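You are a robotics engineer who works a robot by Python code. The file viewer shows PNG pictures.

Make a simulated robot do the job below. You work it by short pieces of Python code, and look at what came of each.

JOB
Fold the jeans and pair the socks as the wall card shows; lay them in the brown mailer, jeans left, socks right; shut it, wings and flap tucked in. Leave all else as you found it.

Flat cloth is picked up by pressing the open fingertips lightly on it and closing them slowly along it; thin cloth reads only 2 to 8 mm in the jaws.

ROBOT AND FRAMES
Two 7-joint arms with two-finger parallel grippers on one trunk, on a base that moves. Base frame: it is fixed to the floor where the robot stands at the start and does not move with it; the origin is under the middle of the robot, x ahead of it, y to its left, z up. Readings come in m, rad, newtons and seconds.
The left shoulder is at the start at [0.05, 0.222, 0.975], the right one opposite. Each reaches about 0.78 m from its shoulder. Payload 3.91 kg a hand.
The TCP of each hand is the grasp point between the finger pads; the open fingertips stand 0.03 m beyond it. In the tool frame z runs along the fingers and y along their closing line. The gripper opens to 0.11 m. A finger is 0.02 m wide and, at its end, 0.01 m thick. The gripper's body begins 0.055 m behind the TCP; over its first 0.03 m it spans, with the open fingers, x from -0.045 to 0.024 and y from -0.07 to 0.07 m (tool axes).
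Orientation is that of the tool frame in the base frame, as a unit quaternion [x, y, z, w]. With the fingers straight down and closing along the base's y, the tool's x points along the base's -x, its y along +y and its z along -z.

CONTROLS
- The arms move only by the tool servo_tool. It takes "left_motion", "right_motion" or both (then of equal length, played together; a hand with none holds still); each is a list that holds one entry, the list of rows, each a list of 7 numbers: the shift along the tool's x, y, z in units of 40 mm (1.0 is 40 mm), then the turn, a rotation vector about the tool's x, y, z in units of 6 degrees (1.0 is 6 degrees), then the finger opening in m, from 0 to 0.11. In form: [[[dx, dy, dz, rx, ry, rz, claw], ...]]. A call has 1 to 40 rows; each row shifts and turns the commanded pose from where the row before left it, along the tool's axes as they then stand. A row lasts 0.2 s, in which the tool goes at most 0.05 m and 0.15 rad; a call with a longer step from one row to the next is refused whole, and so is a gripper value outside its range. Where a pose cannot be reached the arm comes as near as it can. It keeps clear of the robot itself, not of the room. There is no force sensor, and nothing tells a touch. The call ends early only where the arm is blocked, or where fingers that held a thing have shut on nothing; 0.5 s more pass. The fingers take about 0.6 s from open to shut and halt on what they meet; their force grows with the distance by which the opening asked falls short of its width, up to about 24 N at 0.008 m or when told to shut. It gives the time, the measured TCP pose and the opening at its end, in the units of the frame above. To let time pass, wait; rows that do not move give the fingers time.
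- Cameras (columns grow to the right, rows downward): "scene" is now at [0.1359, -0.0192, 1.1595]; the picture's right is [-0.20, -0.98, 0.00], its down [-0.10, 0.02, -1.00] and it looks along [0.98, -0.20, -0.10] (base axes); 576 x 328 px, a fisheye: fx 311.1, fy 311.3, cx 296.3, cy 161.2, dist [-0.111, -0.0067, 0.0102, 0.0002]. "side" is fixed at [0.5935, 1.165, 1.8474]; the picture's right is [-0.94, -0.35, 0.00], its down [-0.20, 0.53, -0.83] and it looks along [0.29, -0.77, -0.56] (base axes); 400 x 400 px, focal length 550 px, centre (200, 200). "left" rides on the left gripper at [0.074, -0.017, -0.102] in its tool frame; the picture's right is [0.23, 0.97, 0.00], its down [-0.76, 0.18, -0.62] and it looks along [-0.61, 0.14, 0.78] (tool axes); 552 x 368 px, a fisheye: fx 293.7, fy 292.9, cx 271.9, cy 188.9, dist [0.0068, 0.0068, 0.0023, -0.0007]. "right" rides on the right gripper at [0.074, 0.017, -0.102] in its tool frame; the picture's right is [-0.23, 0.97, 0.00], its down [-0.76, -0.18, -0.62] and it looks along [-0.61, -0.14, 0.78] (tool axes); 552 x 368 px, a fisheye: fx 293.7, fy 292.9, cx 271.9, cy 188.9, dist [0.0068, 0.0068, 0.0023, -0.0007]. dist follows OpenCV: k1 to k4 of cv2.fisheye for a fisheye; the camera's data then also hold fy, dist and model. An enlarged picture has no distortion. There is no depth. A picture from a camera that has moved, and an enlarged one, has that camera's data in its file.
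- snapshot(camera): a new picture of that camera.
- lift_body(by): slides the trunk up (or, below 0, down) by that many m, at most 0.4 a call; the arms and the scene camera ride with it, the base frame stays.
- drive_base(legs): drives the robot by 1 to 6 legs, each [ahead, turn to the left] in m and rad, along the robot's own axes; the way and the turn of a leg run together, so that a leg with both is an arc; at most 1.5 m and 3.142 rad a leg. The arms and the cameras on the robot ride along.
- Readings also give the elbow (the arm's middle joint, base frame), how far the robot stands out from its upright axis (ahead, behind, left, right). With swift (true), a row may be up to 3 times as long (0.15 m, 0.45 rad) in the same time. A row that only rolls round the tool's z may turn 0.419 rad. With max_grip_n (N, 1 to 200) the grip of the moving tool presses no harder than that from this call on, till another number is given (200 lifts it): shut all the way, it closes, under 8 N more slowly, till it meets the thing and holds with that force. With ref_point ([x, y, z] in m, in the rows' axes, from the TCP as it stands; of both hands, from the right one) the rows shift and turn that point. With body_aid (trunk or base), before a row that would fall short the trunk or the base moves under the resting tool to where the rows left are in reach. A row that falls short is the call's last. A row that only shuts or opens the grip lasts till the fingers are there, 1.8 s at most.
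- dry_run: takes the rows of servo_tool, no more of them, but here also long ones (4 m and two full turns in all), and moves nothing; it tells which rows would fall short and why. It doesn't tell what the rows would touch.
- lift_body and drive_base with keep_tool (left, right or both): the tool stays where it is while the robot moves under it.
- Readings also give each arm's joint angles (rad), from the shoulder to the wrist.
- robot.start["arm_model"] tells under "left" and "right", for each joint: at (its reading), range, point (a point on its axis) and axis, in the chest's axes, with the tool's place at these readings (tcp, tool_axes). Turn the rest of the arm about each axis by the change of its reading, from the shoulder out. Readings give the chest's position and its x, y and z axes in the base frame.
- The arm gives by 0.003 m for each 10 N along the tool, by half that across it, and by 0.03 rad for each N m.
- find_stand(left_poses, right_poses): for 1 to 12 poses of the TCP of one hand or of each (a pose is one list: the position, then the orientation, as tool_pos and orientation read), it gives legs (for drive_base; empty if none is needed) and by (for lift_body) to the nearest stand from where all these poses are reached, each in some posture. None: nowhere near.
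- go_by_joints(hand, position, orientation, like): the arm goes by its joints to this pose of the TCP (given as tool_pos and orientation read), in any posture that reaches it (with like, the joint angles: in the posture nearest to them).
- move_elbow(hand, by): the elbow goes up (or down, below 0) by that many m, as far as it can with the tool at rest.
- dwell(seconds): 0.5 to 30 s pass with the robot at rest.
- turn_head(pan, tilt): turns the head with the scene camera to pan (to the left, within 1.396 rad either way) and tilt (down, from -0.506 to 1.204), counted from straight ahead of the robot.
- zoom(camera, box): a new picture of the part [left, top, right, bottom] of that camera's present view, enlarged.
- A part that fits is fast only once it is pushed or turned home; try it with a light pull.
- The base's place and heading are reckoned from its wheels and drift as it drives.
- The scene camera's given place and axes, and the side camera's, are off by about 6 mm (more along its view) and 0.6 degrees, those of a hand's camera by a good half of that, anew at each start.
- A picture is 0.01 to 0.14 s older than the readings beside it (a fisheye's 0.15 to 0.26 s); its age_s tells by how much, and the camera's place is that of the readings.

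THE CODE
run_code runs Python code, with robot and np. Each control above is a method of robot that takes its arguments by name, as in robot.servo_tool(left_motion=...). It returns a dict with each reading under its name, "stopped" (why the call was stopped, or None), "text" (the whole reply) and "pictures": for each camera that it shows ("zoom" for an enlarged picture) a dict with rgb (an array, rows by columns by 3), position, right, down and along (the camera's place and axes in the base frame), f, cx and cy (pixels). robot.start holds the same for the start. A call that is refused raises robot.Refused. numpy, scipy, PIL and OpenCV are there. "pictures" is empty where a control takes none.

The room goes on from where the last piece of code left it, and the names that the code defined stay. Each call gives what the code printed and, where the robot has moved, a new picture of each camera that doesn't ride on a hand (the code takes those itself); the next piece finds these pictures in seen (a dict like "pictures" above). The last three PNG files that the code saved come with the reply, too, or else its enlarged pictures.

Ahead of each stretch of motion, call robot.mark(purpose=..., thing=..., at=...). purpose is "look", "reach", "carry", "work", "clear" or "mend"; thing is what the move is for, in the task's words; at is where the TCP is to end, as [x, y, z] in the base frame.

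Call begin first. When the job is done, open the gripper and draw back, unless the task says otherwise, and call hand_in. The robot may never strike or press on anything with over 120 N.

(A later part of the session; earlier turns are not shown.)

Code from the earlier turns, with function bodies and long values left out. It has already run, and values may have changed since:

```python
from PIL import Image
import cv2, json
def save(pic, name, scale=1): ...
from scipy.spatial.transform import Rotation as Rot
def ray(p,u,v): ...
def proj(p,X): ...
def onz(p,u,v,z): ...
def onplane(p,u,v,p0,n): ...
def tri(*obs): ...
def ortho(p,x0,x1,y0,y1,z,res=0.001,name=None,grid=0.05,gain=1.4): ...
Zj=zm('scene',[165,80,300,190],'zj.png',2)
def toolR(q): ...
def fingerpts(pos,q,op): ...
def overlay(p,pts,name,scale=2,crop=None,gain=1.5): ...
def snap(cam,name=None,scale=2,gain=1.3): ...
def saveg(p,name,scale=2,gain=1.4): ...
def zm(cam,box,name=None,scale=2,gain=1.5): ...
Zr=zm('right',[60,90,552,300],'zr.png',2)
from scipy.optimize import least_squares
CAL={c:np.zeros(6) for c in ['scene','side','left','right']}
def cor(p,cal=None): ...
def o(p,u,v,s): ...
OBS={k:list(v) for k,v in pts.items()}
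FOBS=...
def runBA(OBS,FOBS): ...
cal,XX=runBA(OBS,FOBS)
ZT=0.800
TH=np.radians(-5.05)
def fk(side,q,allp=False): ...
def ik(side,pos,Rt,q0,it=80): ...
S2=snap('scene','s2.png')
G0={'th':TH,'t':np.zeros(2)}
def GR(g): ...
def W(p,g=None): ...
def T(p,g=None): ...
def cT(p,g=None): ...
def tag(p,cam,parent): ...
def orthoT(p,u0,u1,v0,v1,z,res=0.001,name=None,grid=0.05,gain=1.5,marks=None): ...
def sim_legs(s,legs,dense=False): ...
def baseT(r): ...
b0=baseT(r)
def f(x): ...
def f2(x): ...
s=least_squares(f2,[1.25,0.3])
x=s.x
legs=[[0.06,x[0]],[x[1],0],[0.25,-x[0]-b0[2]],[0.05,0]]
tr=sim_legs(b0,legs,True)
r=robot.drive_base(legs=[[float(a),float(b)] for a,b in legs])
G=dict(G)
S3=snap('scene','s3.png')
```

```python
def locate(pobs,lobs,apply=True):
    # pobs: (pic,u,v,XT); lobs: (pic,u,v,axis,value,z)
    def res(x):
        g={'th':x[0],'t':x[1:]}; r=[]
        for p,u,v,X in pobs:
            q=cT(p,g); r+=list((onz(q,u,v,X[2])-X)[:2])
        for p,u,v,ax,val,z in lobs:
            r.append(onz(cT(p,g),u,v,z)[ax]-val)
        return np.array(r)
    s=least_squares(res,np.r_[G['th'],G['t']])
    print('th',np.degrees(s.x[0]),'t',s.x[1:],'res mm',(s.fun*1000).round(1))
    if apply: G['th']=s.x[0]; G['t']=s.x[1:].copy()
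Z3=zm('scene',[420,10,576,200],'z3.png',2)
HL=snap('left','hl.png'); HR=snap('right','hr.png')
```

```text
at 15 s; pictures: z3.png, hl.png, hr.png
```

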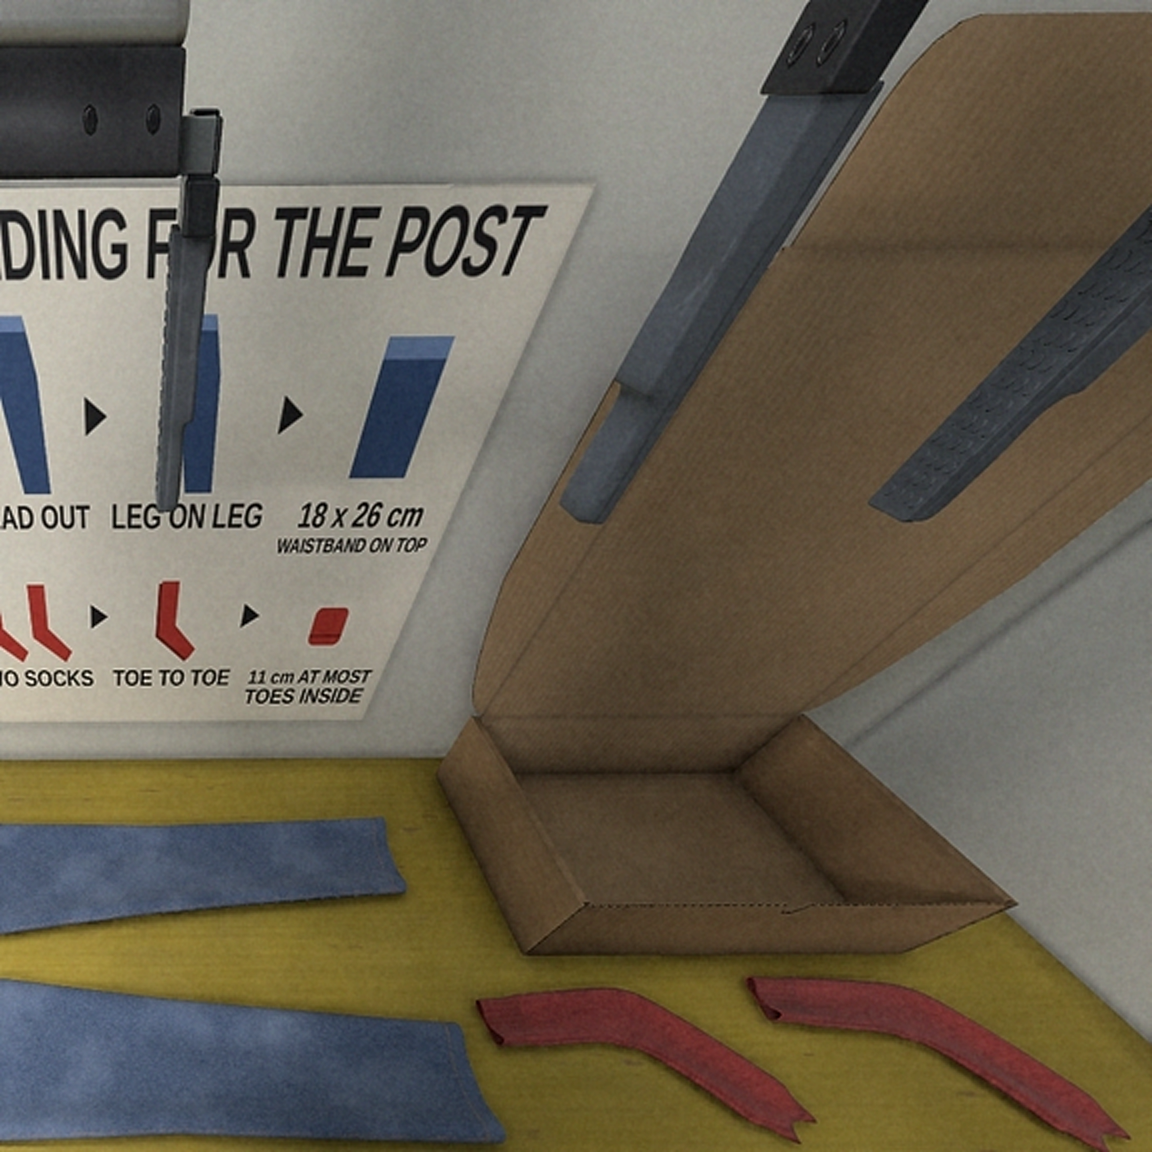

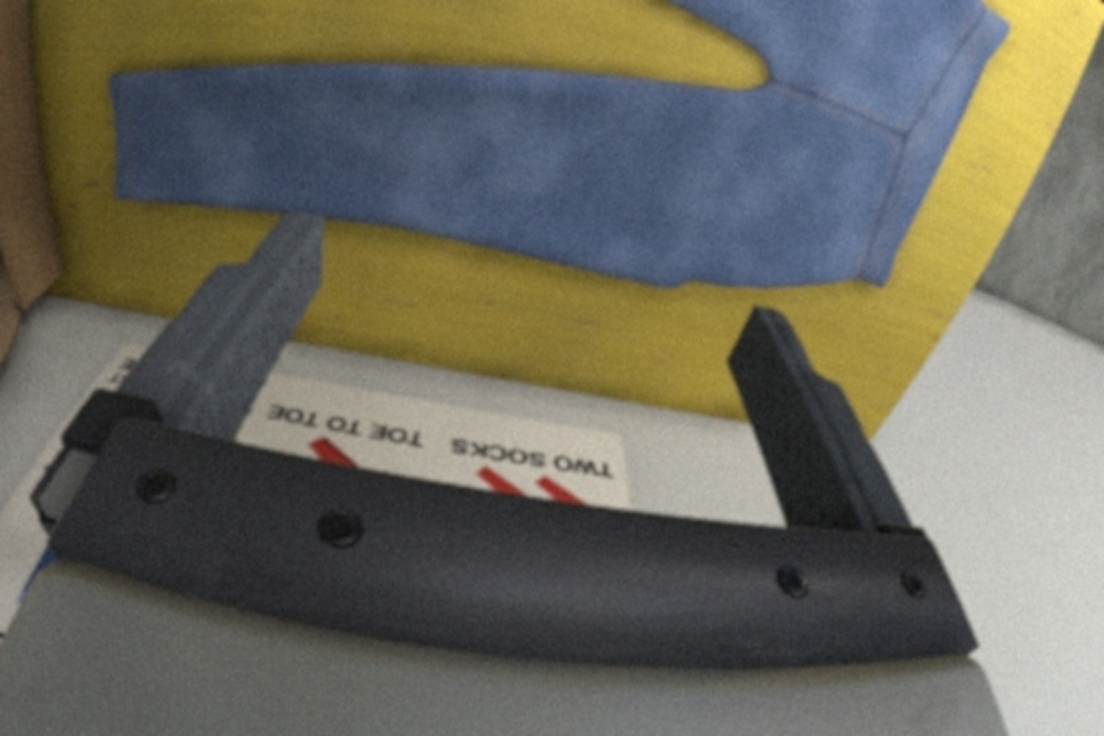

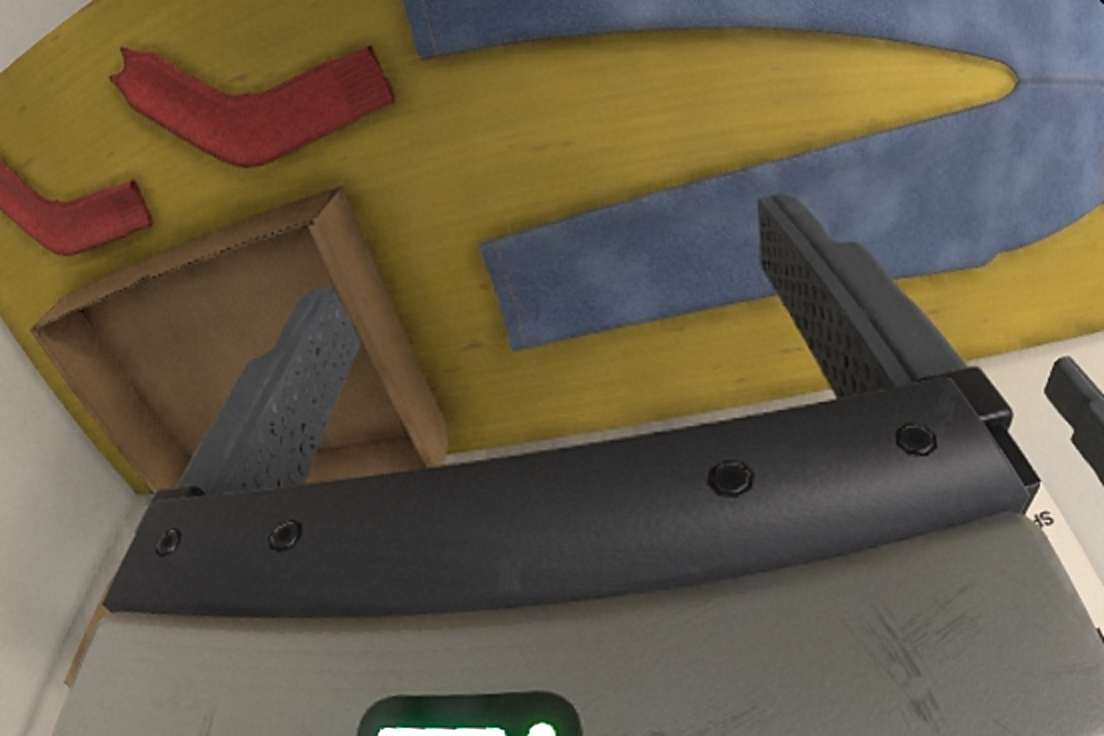

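```python
def add(n,*ob): OBS.setdefault(n,[]).extend(ob)
add('FLtop',o(Z3,585,904,2),o(HR,312,223,2)); add('FLbot',o(Z3,526,953,2),o(HR,342,188,2)); add('FRtop',o(Z3,1018,903,2),o(HR,34,329,2))
add('BRbotin',o(Z3,736,771,2)); add('cardBR',o(Z3,361,719,2)); add('ar2',o(Z3,303,415,2)); add('ar1',o(Z3,107,416,2)); add('ar3',o(Z3,108,617,2)); add('ar4',o(Z3,260,615,2))
add('LflapCr',o(Z3,784,248,2)); add('LwingTop',o(Z3,615,382,2)); add('BLtop',o(Z3,473,716,2))
add('sock1 toe a',o(Z3,817,1121,2),o(HR,110,78,2)); add('sock1 toe b',o(Z3,798,1143,2),o(HR,122,47,2)); add('sock1 cuff far',o(Z3,477,1001,2),o(HR,395,100,2))
add('hem far far',o(Z3,384,818,2),o(HR,513,350,2),o(HL,117,196,2)); add('hem near far',o(Z3,459,1024,2),o(HR,421,59,2))
add('crotch',o(HR,1018,80,2),o(HL,770,78,2),o(S3,371,220,2),o(Zj,741,597,2)); add('wseam',o(HL,904,133,2),o(S3,251,231,2),o(Zj,508,528,2))
add('cardBL',o(HL,622,435,2)); add('tabBL',o(HL,872,440,2),o(S3,244,53,2),o(Zj,737,323,2))
def runBA(OBS,FOBS,stands):
    names=list(OBS); cams=list(CAL); ns=len(stands)
    X0=np.array([tri(*[(cT(p),u,v) for p,u,v in OBS[n]])[0] for n in names])
    def unpack(x): return {c:x[6*i:6*i+6] for i,c in enumerate(cams)}, x[24:27], x[27:27+3*ns].reshape(-1,3), x[27+3*ns:].reshape(-1,3)
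    def res(x):
        cal,fg,gs,X=unpack(x); r=[]
        for c in cams:
            s=1 if c in('scene','side') else 0.55
            r+=list(cal[c][:3]/(np.array([.004,.004,.007])*s))+list(cal[c][3:]/(0.007*s))
        r+=list((fg-np.array([.01,0,.03]))/np.array([.0015,.002,.0007]))
        cache={}
        def C(p):
            if id(p) not in cache:
                g=G0
                if p['cam']!='side':
                    for sd,gg in zip(stands,gs):
                        if p.get('G') is sd: g={'th':gg[0],'t':gg[1:]}
                cache[id(p)]=(cor(p,cal),GR(g),np.r_[g['t'],0])
            return cache[id(p)]
        for n,Xi in zip(names,X):
            for p,u,v in OBS[n]:
                q,R,t=C(p); Xw=R@Xi+t
                d=np.linalg.norm(Xw-p['position']); sig=np.hypot(0.7,p['f']*0.001/d)
                r+=list((proj(q,Xw)-[u,v])/sig)
        for p,u,v,(pos,q),(sx,sy),op in FOBS:
            Xi=np.array(pos)+toolR(q)@np.array([sx*fg[0],sy*(op/2+fg[1]),fg[2]])
            d=np.linalg.norm(Xi-p['position']); sig=np.hypot(0.8,p['f']*0.0007/d)
            r+=list((proj(C(p)[0],Xi)-[u,v])/sig)
        return np.array(r)
    x0=np.r_[np.concatenate([CAL[c] for c in cams]),.01,0,.03,np.concatenate([np.r_[g['th'],g['t']] for g in stands]),X0.ravel()]
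    s=least_squares(res,x0,loss='soft_l1',x_scale=0.003,max_nfev=25)
    cal,fg,gs,X=unpack(s.x); print('rms',np.sqrt(np.mean(s.fun**2)),'max',np.abs(s.fun).max(),'finger',fg)
    CAL.update(cal)
    for sd,gg in zip(stands,gs): sd['th']=gg[0]; sd['t']=gg[1:].copy(); print('stand',np.degrees(gg[0]),gg[1:])
    for c in cal: print(c,cal[c][:3],np.degrees(cal[c][3:]))
    return dict(zip(names,X))
GA=G
XT=runBA(OBS,FOBS,[GA])
for n in XT: print(n,XT[n])
print(baseT(r))
orthoT(S3,0.45,1.15,0.0,1.0,0.808,res=0.0008,name='o1.png');
orthoT(HL,0.7,1.15,0.0,1.0,0.808,res=0.0008,name='o2.png');
```

```text
rms 1.3308090139726205 max 16.662888837563454 finger [0.0095 0.0012 0.0297]
stand -4.877155576169112 [ 0.0237 -0.0102]
scene [ 0.0003 -0.0054  0.0036] [ 0.3502 -0.2629  0.1793]
side [-0.0019 -0.0003 -0.007 ] [-0.3019 -0.3234  0.1888]
left [ 0.0004 -0.0011  0.0035] [-0.1613 -0.0612  0.0901]
right [0.001  0.0025 0.0027] [-0.3522 -0.522  -0.2602]
sock1 toe a [ 0.5954 -0.141   0.8027]
sock1 toe b [ 0.5764 -0.116   0.8007]
sock1 cuff far [0.719  0.1158 0.8062]
sock1 cuff near [0.6704 0.1097 0.8025]
hem near far [0.6914 0.1468 0.8082]
hem far far [0.9766 0.1486 0.8145]
hem far near [0.8646 0.1465 0.8059]
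sock2 cuff far [ 0.7467 -0.1692  0.8063]
sock2 cuff near [ 0.6971 -0.1667  0.8029]
cardBR [1.1167 0.158  0.8503]
cardBL [1.1155 0.6591 0.8507]
ar2 [1.1158 0.3197 1.0958]
ar1 [1.1148 0.4856 1.0959]
ar3 [1.1148 0.4857 0.959 ]
ar4 [1.1162 0.3201 0.9592]
FLtop [0.7793 0.0433 0.8754]
FLbot [0.7785 0.0437 0.8024]
BLtop [1.0785 0.0467 0.8758]
FRtop [ 0.7794 -0.354   0.8746]
BRtopin [ 1.075  -0.3425  0.8788]
BRbotin [ 1.0739 -0.3421  0.8063]
RwingTop [ 1.0765 -0.401   1.141 ]
RflapCr [ 1.0768 -0.3371  1.1713]
LwingTop [1.0786 0.0962 1.1188]
LflapCr [1.0772 0.0335 1.1715]
tabBR [ 1.1209 -0.5167  0.7969]
tabFR [ 0.5183 -0.5123  0.8023]
crotch [0.7758 0.6819 0.7994]
wseam [0.7729 0.8131 0.8046]
tabBL [1.1073 0.9862 0.8008]
[ 0.3483  0.4819 -0.0009]
at 15 s; pictures: o1.png, o2.png
```

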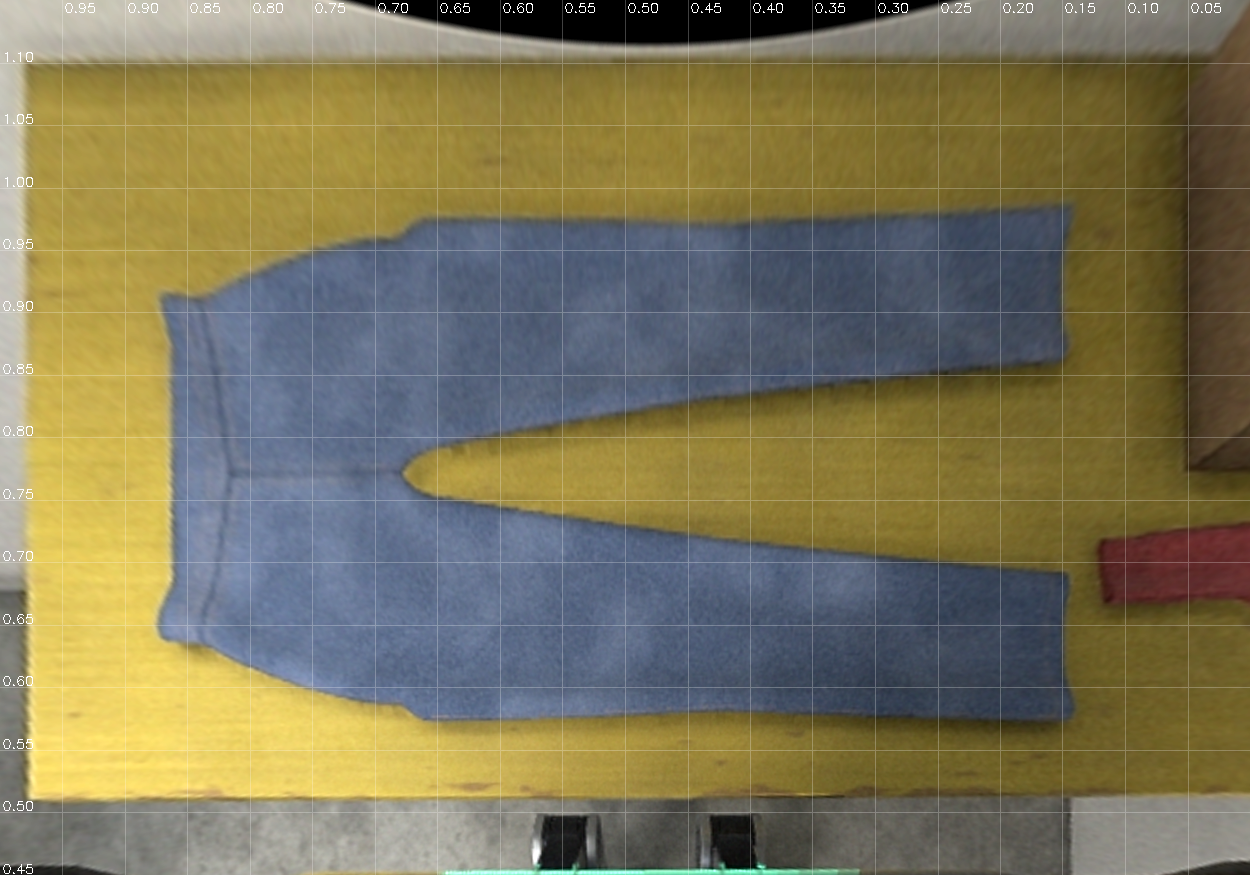

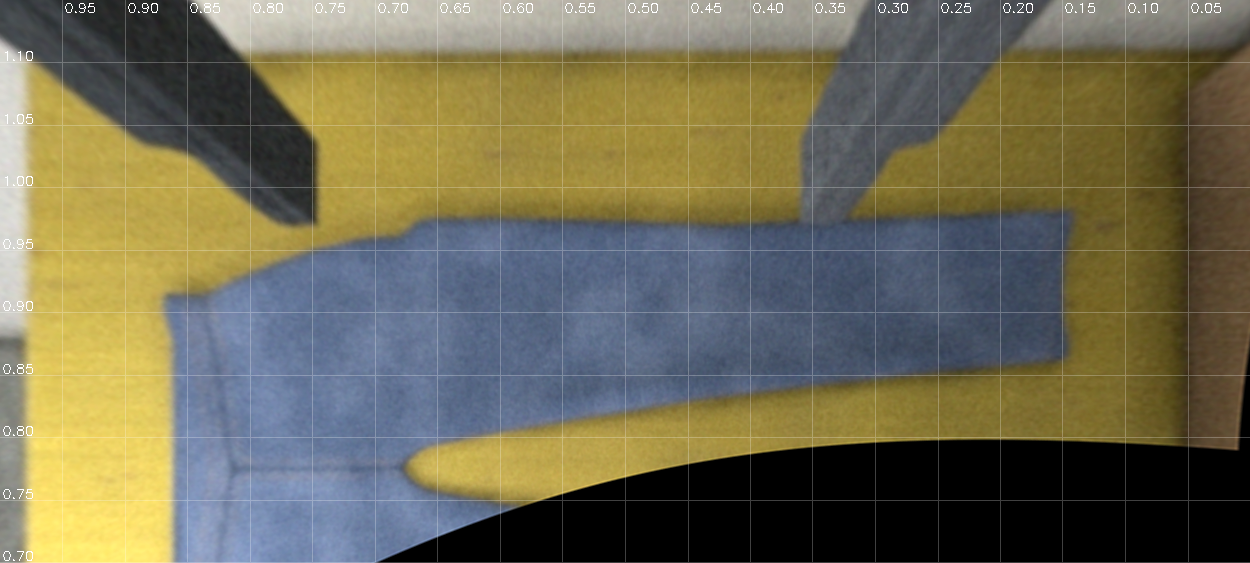

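```python
OBS['LwingTop']=OBS['LwingTop'][:2]
XT=runBA(OBS,FOBS,[GA]); print({n:XT[n][2].round(4) for n in ['FLbot','BRbotin','tabBL','tabFR','crotch','wseam','sock1 toe a','sock1 toe b']})
from scipy.interpolate import PchipInterpolator, CubicHermiteSpline
R0=Rot.from_matrix(np.diag([-1.,1,-1]))
def ori(yaw=0,tu=0,tv=0):
    # yaw about vertical; then tu: fingers lean toward +u; tv: fingers lean toward +v (deg)
    return Rot.from_euler('x',tv,degrees=True)*Rot.from_euler('y',-tu,degrees=True)*Rot.from_euler('z',yaw,degrees=True)*R0
LAST=r; CMD={}
def meas(side,r=None):
    r=r or LAST
    return T(r[side+'_tool_pos']), Rot.from_matrix(GR(G).T)*Rot.from_quat(r[side+'_orientation']), r[side+'_opening']
def sync(r):
    global LAST; LAST=r
    for s in ('left','right'):
        p,R,op=meas(s,r); CMD[s]=(p,R,CMD[s][2] if s in CMD else 0.11)
sync(r)
def curve(start,keys):
    # keys: (row, pos or None, rot or None, opening or None)
    n=keys[-1][0]; ts=np.arange(1,n+1)
    def interp(t,y):
        t=np.array(t,float); y=np.array(y,float)
        if t[-1]<n: t=np.r_[t,n]; y=np.concatenate([y,y[-1:]])
        d=PchipInterpolator(t,y).derivative()(t) if len(t)>2 else np.zeros_like(y)
        d[0]=0; d[-1]=0
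        return CubicHermiteSpline(t,y,d)(ts)
    kp=[(0,start[0])]+[(k[0],k[1]) for k in keys if k[1] is not None]
    P=interp([a for a,b in kp],[b for a,b in kp])
    kr=[(0,start[1])]+[(k[0],k[2]) for k in keys if len(k)>2 and k[2] is not None]
    ref=kr[len(kr)//2][1]
    RV=interp([a for a,b in kr],[(b*ref.inv()).as_rotvec() for a,b in kr])
    ko=[(0,start[2])]+[(k[0],k[3]) for k in keys if len(k)>3 and k[3] is not None]
    O=np.interp(ts,[a for a,b in ko],[b for a,b in ko])
    return [(P[i],Rot.from_rotvec(RV[i])*ref,float(O[i])) for i in range(n)]
def torows(start,seq):
    p,R,_=start; rows=[]
    for q,Q,op in seq:
        rows.append([*map(float,R.inv().apply(np.array(q)-p)/0.04),*map(float,np.degrees((R.inv()*Q).as_rotvec())/6),float(np.clip(op,0,0.11))]); p,R=np.array(q),Q
    return rows
def stepmax(rows):
    a=np.array(rows); return round(np.linalg.norm(a[:,:3],axis=1).max()*0.04,4), round(np.radians(np.linalg.norm(a[:,3:6],axis=1).max()*6),3)
def show(r):
    print('t',r.get('time_s'),'stopped:',r['stopped'],'chest z',r['chest position'][2])
    for s in ('left','right'):
        p,R,op=meas(s,r); c=CMD[s]
        print(s,'pos',p,'err mm',((p-c[0])*1000).round(1),'rot err',np.degrees((R*c[1].inv()).as_rotvec()).round(1),'open',op,'q',r[s+'_joint angles'],'elbow',T(r[s+'_elbow']).round(3))
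def play(left=None,right=None,dry=False,**kw):
    global LAST
    seqs={s:q for s,q in (('left',left),('right',right)) if q is not None}
    n=max(len(q) for q in seqs.values())
    seqs={s:list(q)+[q[-1]]*(n-len(q)) for s,q in seqs.items()}
    args={s+'_motion':[torows(CMD[s],q)] for s,q in seqs.items()}
    if dry:
        print({s:stepmax(a[0]) for s,a in args.items()}); r=robot.dry_run(**args); print(r['text']); return r
    r=robot.servo_tool(**args,**kw); LAST=r
    for s,q in seqs.items(): CMD[s]=q[-1]
    show(r)
    if r['stopped']: print(r['text']); sync(r)
    return r
def mark(purpose,thing,pT): robot.mark(purpose=purpose,thing=thing,at=[float(x) for x in W(pT)])
def A(*x): return np.array(x,float)
for yl,yr in ((90,-90),(-90,90)):
    Ls=curve(CMD['left'],[(18,A(.925,.765,.87),ori(yl),.06),(20,A(.925,.765,.833)),(23,A(.90,.765,.89)),(28,A(.77,.765,.97)),(33,A(.64,.765,.88)),(35,A(.63,.765,.85))])
    Rs=curve(CMD['right'],[(18,A(.955,.2,.87),ori(yr),.06),(20,A(.955,.2,.833)),(23,A(.90,.2,.89)),(28,A(.77,.2,.94)),(33,A(.63,.2,.88)),(35,A(.61,.2,.85))])
    print(yl,yr); play(Ls,Rs,dry=True)
```

```text
rms 0.729691438613697 max 4.876405935945005 finger [0.0095 0.0011 0.0297]
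stand -4.9028507235556935 [ 0.0233 -0.0102]
scene [ 0.0004 -0.0057  0.0037] [ 0.3294 -0.2723  0.1933]
side [-0.0014 -0.0011 -0.0084] [-0.3293 -0.3714  0.2061]
left [ 0.0004 -0.0011  0.0037] [-0.1942 -0.0673  0.0839]
right [0.0011 0.0025 0.0028] [-0.3755 -0.5387 -0.2518]
{'FLbot': np.float64(0.802), 'BRbotin': np.float64(0.8057), 'tabBL': np.float64(0.8003), 'tabFR': np.float64(0.802), 'crotch': np.float64(0.7991), 'wseam': np.float64(0.8044), 'sock1 toe a': np.float64(0.8023), 'sock1 toe b': np.float64(0.8003)}
90 -90
{'left_motion': (np.float64(0.038), np.float64(0.13)), 'right_motion': (np.float64(0.0348), np.float64(0.131))}
right hand would fall short: row 13, 14, 15, 16, 17, 18, 19, 20 (row 13: joint 1, 2 at its end (1 is at the shoulder); short by 0.009 m and 0.035 rad; another posture of the arm reaches the last pose; with body_aid the robot looks for a place from which the rows are in reach)
-90 90
{'left_motion': (np.float64(0.038), np.float64(0.131)), 'right_motion': (np.float64(0.0348), np.float64(0.13))}
left hand would fall short: row 9, 10, 11, 12, 13, 14, 15, 16, 17, 18, 31, 32, 33, 34 (row 9: joint 7 at its end (1 is at the shoulder); short by 0.019 m and 0.087 rad; another posture of the arm reaches the last pose; with body_aid the robot looks for a place from which the rows are in reach)
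right hand would fall short: row 8, 9, 10, 11, 12, 13, 14, 15, 16, 17, 18, 29, 30, 31, 32, 33, 34 (row 8: joint 1, 7 at its end (1 is at the shoulder); short by 0.01 m and 0.052 rad; another posture of the arm reaches the last pose; with body_aid the robot looks for a place from which the rows are in reach)
at 15 s; pictures: scene, side
```

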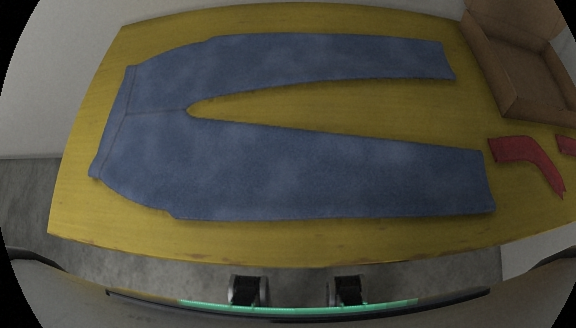

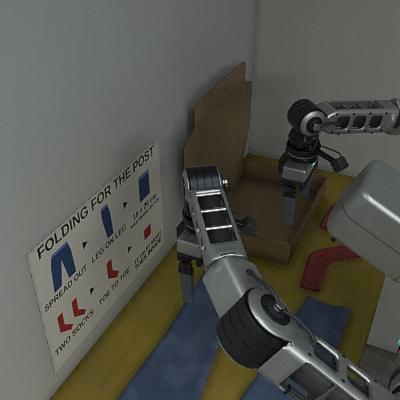

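```python
def chestT(r=None):
    r=r or LAST
    return T(r['chest position']), GR(G).T@np.array(r['chest axes']).T
def stand_frame(u,v,hdeg,z): return A(u,v,z), Rot.from_euler('z',hdeg,degrees=True).as_matrix()
def ikT(side,p,R,q0,fr=None):
    c,C=fr or chestT()
    return ik(side,C.T@(np.array(p)-c),C.T@R.as_matrix(),q0)
def fkT(side,q,fr=None):
    c,C=fr or chestT(); p,R,P,_=fk(side,q,True)
    return c+C@p, Rot.from_matrix(C@R), c+P@C.T
qL=np.array(LAST['left_joint angles']); qR=np.array(LAST['right_joint angles'])
for tgt in (A(.82,.21,1.0),A(.88,.21,.98)):
  for seed in ([1.6,.6,-1.6,1.4,-.3,1.6,-1.0],[2.0,.5,-1.9,1.2,-.8,1.7,-1.0]):
    q,e=ikT('right',tgt,ori(-90),seed); print(q,e,fkT('right',q)[2][3])
for a in np.linspace(0,1,9):
    p,R,P=fkT('right',qR+(q-qR)*a); print(p,R.apply([0,0,1]),P[3])
```

```text
[ 1.9677  0.8891 -1.9145  1.6302 -1.3265  1.5285 -0.8741] 1.3455863414548497e-05 [0.5866 0.0401 1.1973]
[ 2.0978  0.8499 -2.1041  1.6304 -1.237   1.4369 -0.9015] 6.953344612797968e-05 [0.5836 0.0471 1.2219]
[ 1.8772  0.7213 -1.9299  1.3175 -1.3102  1.4838 -1.0238] 1.6949963775537753e-05 [0.6244 0.077  1.1898]
[ 1.9665  0.6895 -2.0873  1.3175 -1.2096  1.4101 -1.0476] 1.3693662764293324e-05 [0.6233 0.0836 1.209 ]
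[0.7255 0.2419 1.1743] [-0.     -0.0008 -1.    ] [0.5099 0.0569 1.3138]
[0.7241 0.1304 1.1777] [ 0.1021  0.1078 -0.9889] [0.444  0.0131 1.288 ]
[0.7117 0.0501 1.1407] [ 0.1764  0.2581 -0.9499] [ 0.4034 -0.0188  1.2347]
[0.7151 0.021  1.075 ] [ 0.2014  0.4204 -0.8847] [ 0.3982 -0.0361  1.1709]
[0.7425 0.0456 1.0087] [ 0.1579  0.5516 -0.819 ] [ 0.4285 -0.0378  1.1166]
[0.7816 0.1064 0.9636] [ 0.0559  0.6029 -0.7958] [ 0.4838 -0.0243  1.089 ]
[0.8173 0.1732 0.9443] [-0.0509  0.533  -0.8446] [0.5468 0.0024 1.0973]
[0.8474 0.2145 0.9473] [-0.0851  0.3251 -0.9418] [0.5984 0.0394 1.1405]
[0.88 0.21 0.98] [ 0.  0. -1.] [0.6233 0.0836 1.209 ]
at 15 s; pictures: none, as the robot has not moved
```

```python
def quatW(R): return [float(x) for x in (Rot.from_matrix(GR(G))*R).as_quat()]
def gojoints(side,p,R,like):
    r=robot.go_by_joints(hand=side,position=[float(x) for x in W(p)],orientation=quatW(R),like=[float(x) for x in like])
    sync(r); show(r); return r
tgt=A(.88,.21,1.0)
q,e=ikT('right',tgt,ori(-90),[1.9,.7,-1.9,1.3,-1.3,1.5,-1.0])
mark('reach','jeans, far leg',tgt)
gojoints('right',tgt,ori(-90),q)
Ls=curve(CMD['left'],[(18,A(.925,.765,.87),ori(90),.06),(20,A(.925,.765,.833)),(23,A(.90,.765,.89)),(28,A(.77,.765,.97)),(33,A(.64,.765,.88)),(35,A(.63,.765,.85))])
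Rs=curve(CMD['right'],[(18,A(.955,.2,.87),ori(-90),.06),(20,A(.955,.2,.833)),(23,A(.90,.2,.89)),(28,A(.77,.2,.94)),(33,A(.63,.2,.88)),(35,A(.61,.2,.85))])
play(Ls,Rs,dry=True);
```

```text
t 20.0 stopped: None chest z 1.125
left pos [0.826  0.5137 1.1502] err mm [0. 0. 0.] rot err [0. 0. 0.] open 0.1099 q [2.175, 0.157, -1.819, 1.124, -0.977, 1.709, -2.206] elbow [0.643 0.731 1.289]
right pos [0.8808 0.2094 1.0001] err mm [0. 0. 0.] rot err [0. 0. 0.] open 0.1099 q [1.923, 0.712, -1.943, 1.299, -1.274, 1.515, -1.038] elbow [0.623 0.079 1.2  ]
{'left_motion': (np.float64(0.038), np.float64(0.13)), 'right_motion': (np.float64(0.0348), np.float64(0.0))}
every row is in reach
at 20 s; pictures: scene, side
```

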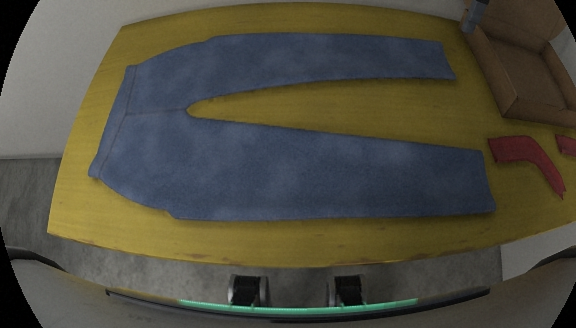

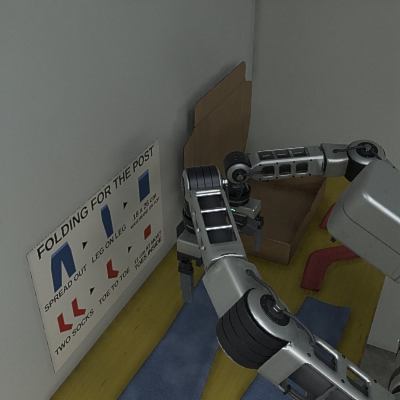

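```python
mark('reach','jeans, far leg',A(.926,.765,.848))
Ls=curve(CMD['left'],[(11,A(.915,.74,.93),ori(75),.06),(16,A(.926,.765,.848),ori(90))])
Rs=curve(CMD['right'],[(11,A(.948,.2,.90),ori(-90),.06),(16,A(.955,.2,.848))])
print(stepmax(torows(CMD['left'],Ls)))
play(Ls,Rs)
HL=snap('left','hl.png'); HR=snap('right','hr.png')
```

```text
(np.float64(0.0408), np.float64(0.162))
Traceback (most recent call last):
  File "code21", line 6, in <module>
    play(Ls,Rs)
    ~~~~^^^^^^^
  File "code18", line 55, in play
    r=robot.servo_tool(**args,**kw); LAST=r
Refused: row 6 steps farther than a row can; nothing moved
at 20 s; pictures: scene, side
```

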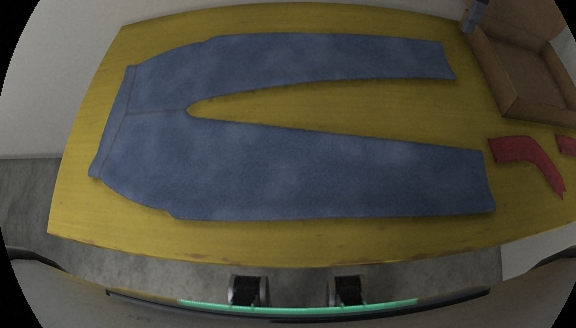

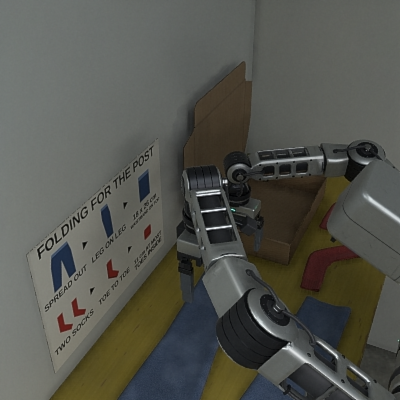

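```python
Ls=curve(CMD['left'],[(12,A(.915,.74,.93),None,.06),(18,A(.926,.765,.848),ori(90))])
Rs=curve(CMD['right'],[(12,A(.948,.2,.90),None,.06),(18,A(.955,.2,.848),ori(-90))])
play(Ls,Rs)
HL=snap('left','hl.png'); HR=snap('right','hr.png')
```

```text
t 23.9 stopped: None chest z 1.125
left pos [0.9259 0.7651 0.8475] err mm [-0.1  0.1 -0.5] rot err [-0.   0.3 -0.2] open 0.0599 q [1.653, 0.503, -2.15, 0.925, -1.166, 1.199, -1.255] elbow [0.664 0.833 1.136]
right pos [0.955  0.1998 0.848 ] err mm [-0.  -0.2 -0. ] rot err [-0.   0.2 -0. ] open 0.0599 q [1.525, 0.407, -1.925, 0.644, -1.293, 1.319, -1.356] elbow [0.678 0.16  1.105]
at 24 s; pictures: scene, side, hl.png, hr.png
```

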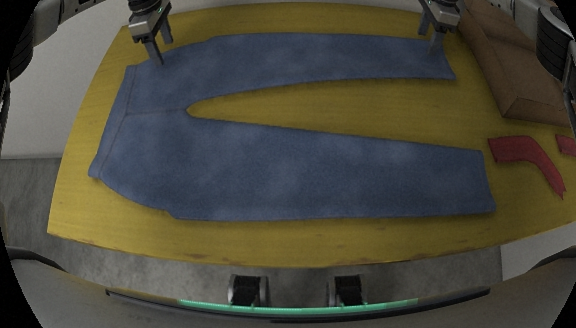

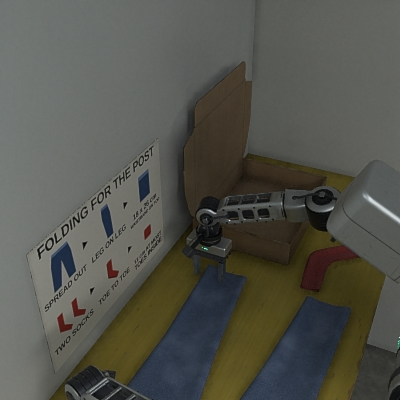

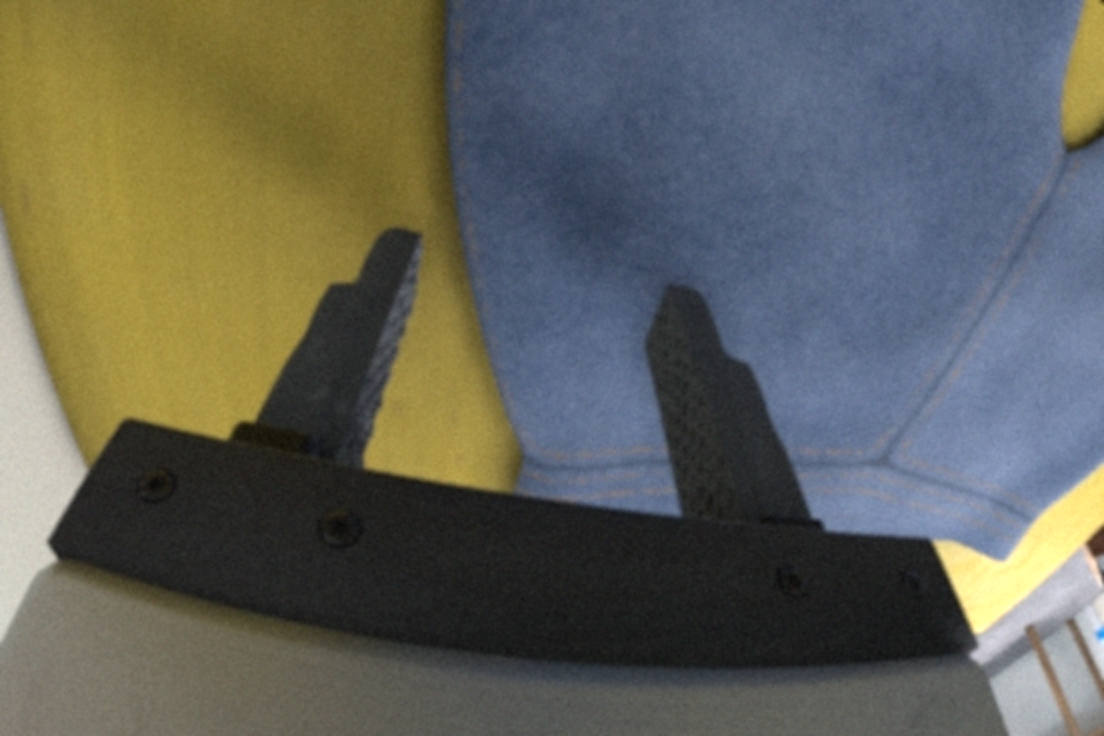

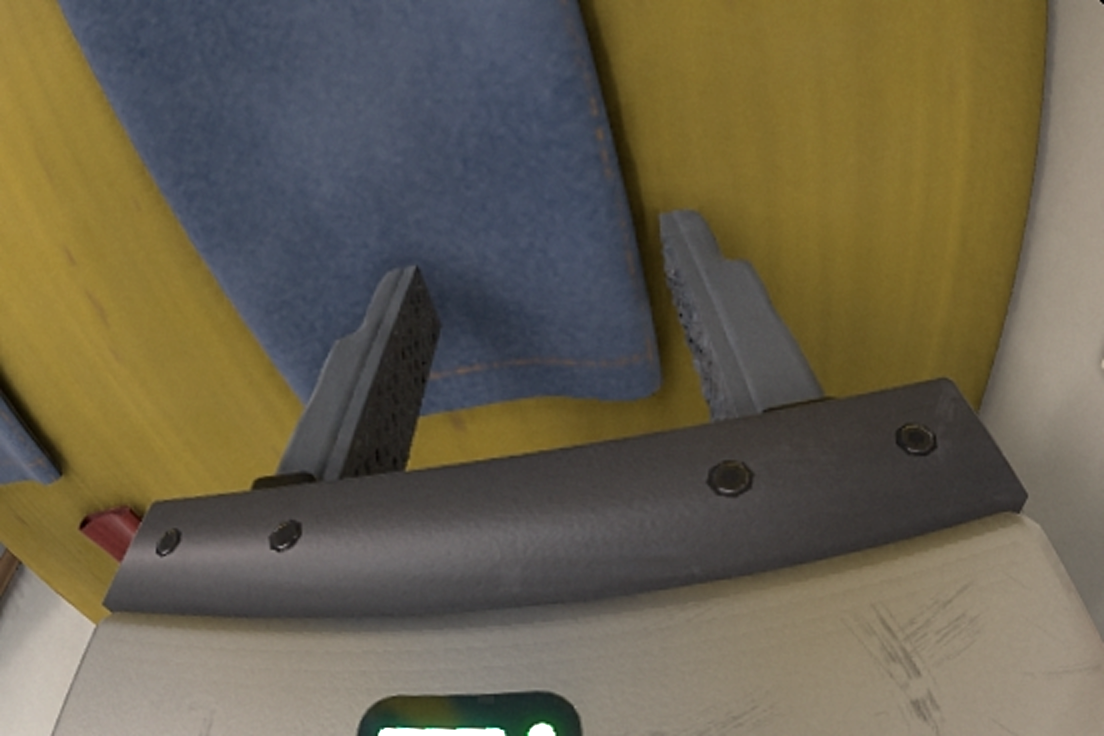

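```python
def triT(*obs): return tri(*[(cT(p),u,v) for p,u,v in obs])
print(triT(o(HL,886,459,2),*OBS['wseam'][:2]))
Ls=curve(CMD['left'],[(4,A(.926,.765,.8315))])
Rs=curve(CMD['right'],[(4,A(.955,.2,.8315))])
play(Ls,Rs)
HL=snap('left','hl.png'); HR=snap('right','hr.png')
```

```text
(array([0.7727, 0.8161, 0.8035]), [0.0006, 0.0019, 0.0024])
t 25.0 stopped: None chest z 1.1251
left pos [0.9257 0.7648 0.8329] err mm [-0.3 -0.2  1.4] rot err [-0.   0.3 -0.3] open 0.0599 q [1.618, 0.492, -2.149, 0.901, -1.169, 1.178, -1.264] elbow [0.666 0.83  1.127]
right pos [0.9549 0.2    0.8328] err mm [-0.1  0.   1.3] rot err [-0.   0.2 -0. ] open 0.0599 q [1.491, 0.387, -1.922, 0.606, -1.293, 1.299, -1.374] elbow [0.679 0.165 1.096]
at 25 s; pictures: scene, side, hl.png, hr.png
```

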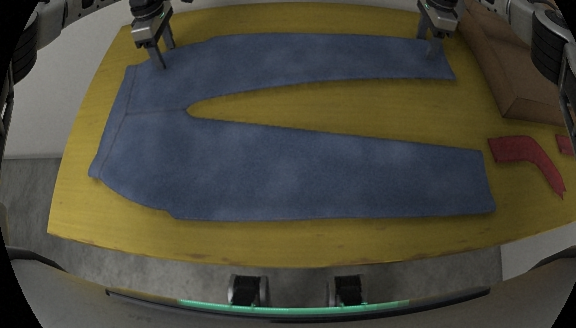

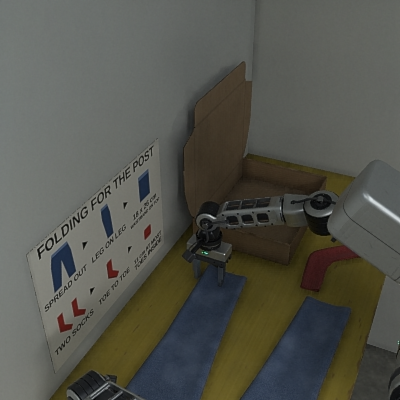

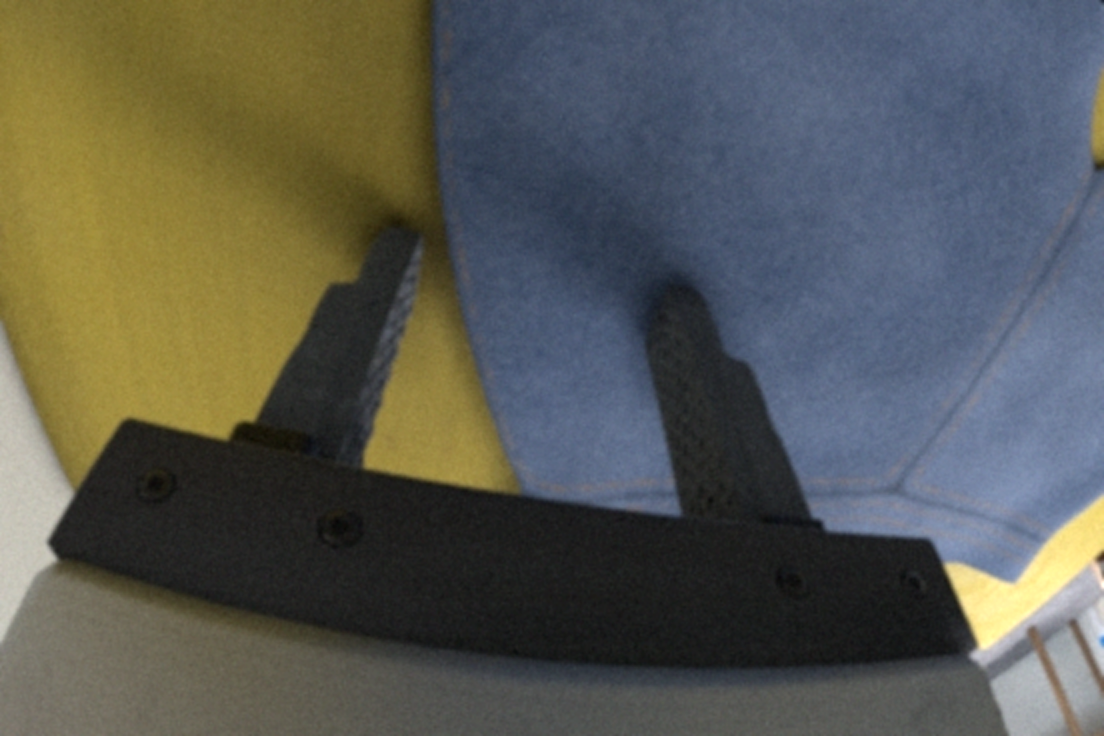

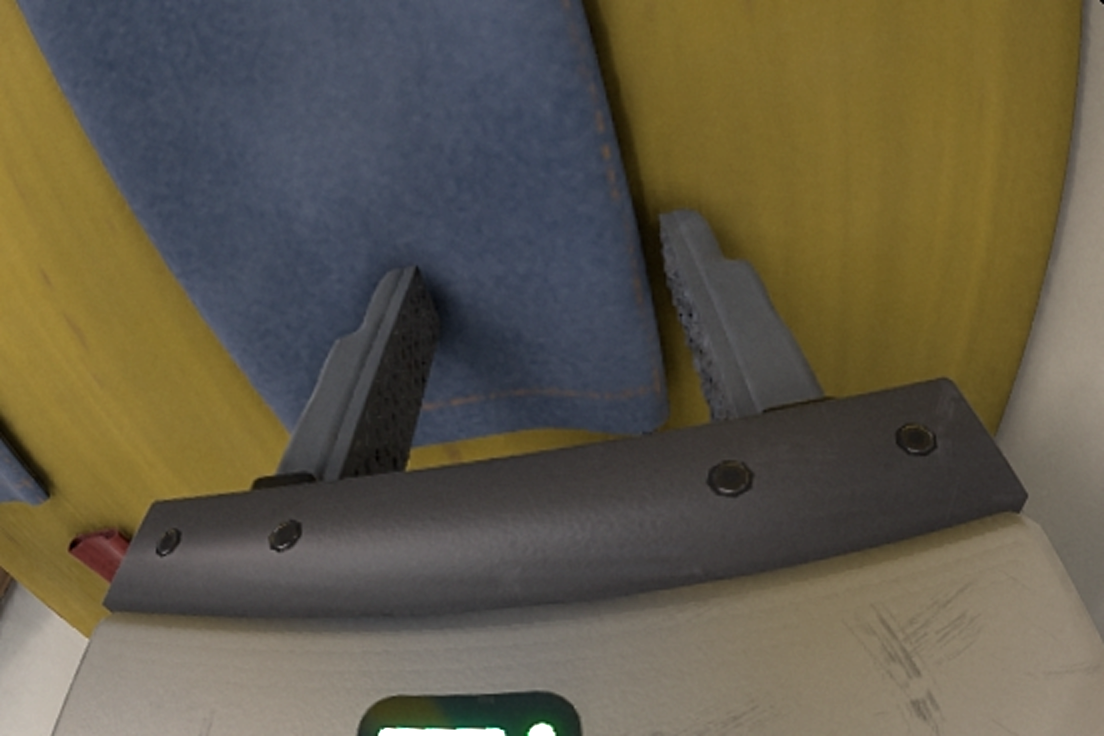

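```python
def pinch(side,dirn,n=8,frac=1.0,dz=0.0):
    # close; the TCP moves along dirn so that the finger on that side stays put
    p,R,op=CMD[side]; d=np.array(dirn,float); seq=[]
    for o_ in list(np.linspace(op,0.012,n+1)[1:])+[0.0]:
        k=(op-max(o_,0.006))/2
        seq.append((p+d*k*frac+A(0,0,dz)*k/((op-0.006)/2),R,float(o_)))
    return seq+[seq[-1]]*2
mark('work','jeans, far leg',A(.90,.765,.8315))
play(pinch('left',[-1,0,0]),pinch('right',[-1,0,0]))
HL=snap('left','hl.png'); HR=snap('right','hr.png')
```

```text
t 27.3 stopped: None chest z 1.125
left pos [0.9004 0.7642 0.8337] err mm [ 1.4 -0.8  2.2] rot err [-0.2 -0.3  0.1] open 0.0063 q [1.677, 0.586, -2.178, 1.117, -1.223, 1.122, -1.147] elbow [0.652 0.855 1.141]
right pos [0.9283 0.2006 0.8331] err mm [0.3 0.6 1.6] rot err [ 0.1 -0.2  0.1] open 0.007 q [1.543, 0.531, -1.951, 0.909, -1.34, 1.244, -1.223] elbow [0.663 0.125 1.11 ]
at 27 s; pictures: scene, side, hl.png, hr.png
```

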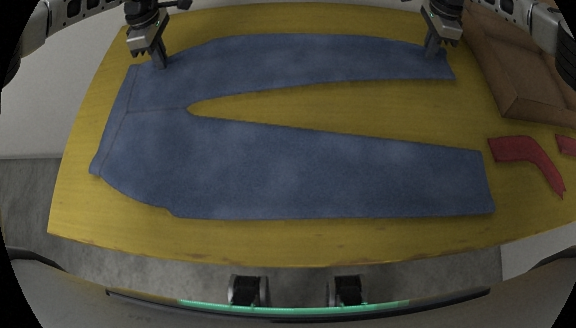

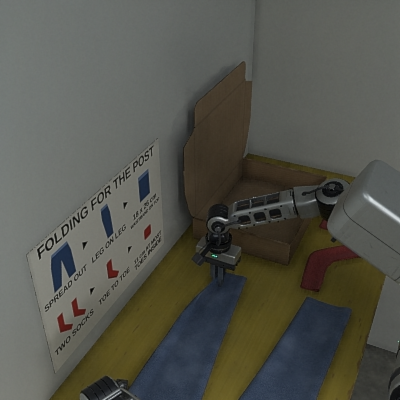

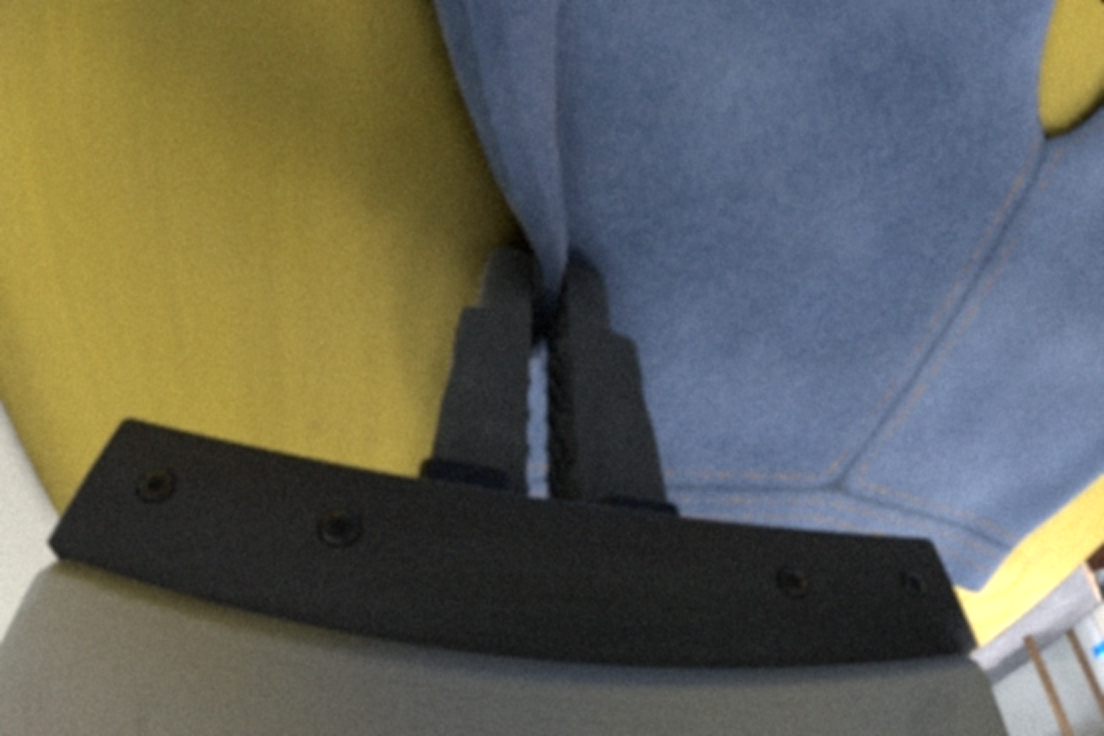

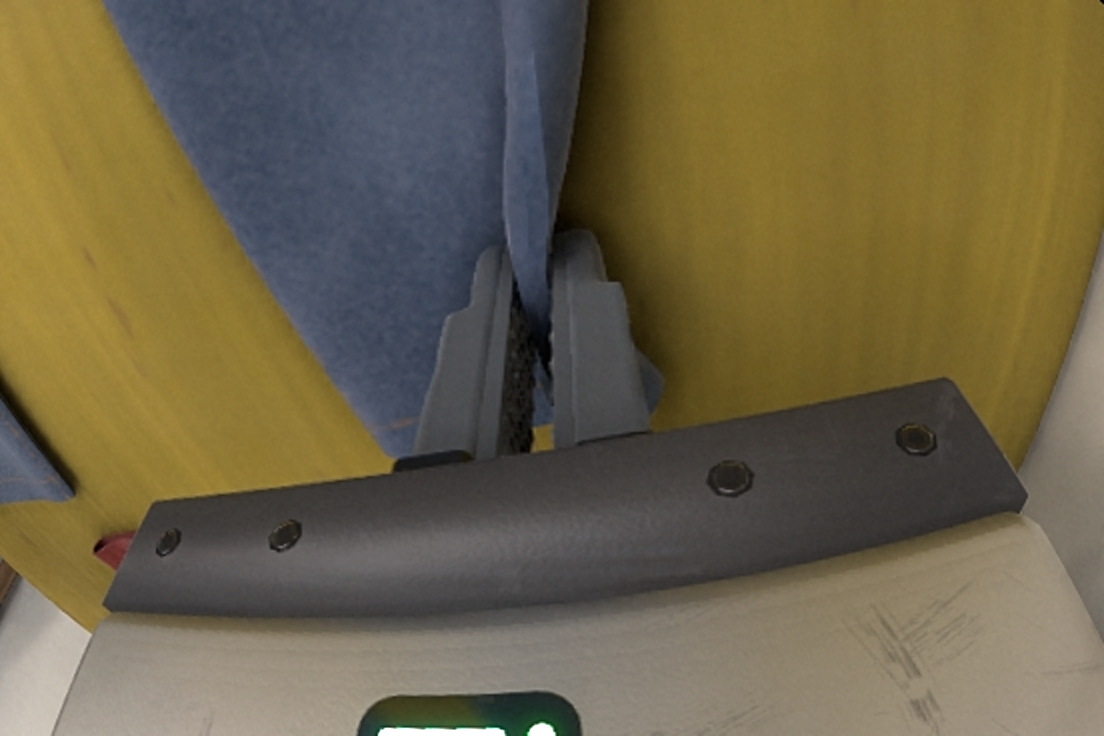

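```python
Z0=ZT+0.03
mark('work','jeans, leg on leg',A(.648,.765,Z0+.025))
Ls=curve(CMD['left'],[(4,A(.885,.765,Z0+.052)),(8,A(.835,.765,Z0+.102)),(11,A(.772,.765,Z0+.118)),(15,A(.70,.765,Z0+.097)),(18,A(.664,.765,Z0+.06)),(21,A(.648,.765,Z0+.026))])
Rs=curve(CMD['right'],[(4,A(.912,.2,Z0+.048)),(8,A(.85,.2,Z0+.082)),(11,A(.775,.2,Z0+.085)),(15,A(.69,.2,Z0+.065)),(18,A(.648,.2,Z0+.043)),(21,A(.626,.2,Z0+.024))])
rr=play(Ls,Rs,dry=True)
if 'every row' in rr['text']:
    play(Ls,Rs)
    S4=snap('scene','s4.png'); HL=snap('left','hl.png'); HR=snap('right','hr.png')
```

```text
{'left_motion': (np.float64(0.0233), np.float64(0.0)), 'right_motion': (np.float64(0.0267), np.float64(0.0))}
every row is in reach
t 31.9 stopped: None chest z 1.1245
left pos [0.6473 0.7646 0.8561] err mm [-0.7 -0.4  0.1] rot err [-0.2  0.2  0.1] open 0.0037 q [1.845, 1.309, -2.197, 2.318, -1.765, 1.258, -0.557] elbow [0.487 0.986 1.138]
right pos [0.6253 0.1999 0.8532] err mm [-0.7 -0.1 -0.8] rot err [0.  0.  0.1] open 0.007 q [1.78, 1.375, -2.159, 2.402, -1.833, 1.286, -0.517] elbow [ 0.473 -0.029  1.129]
at 32 s; pictures: scene, side, s4.png, hl.png, hr.png
```

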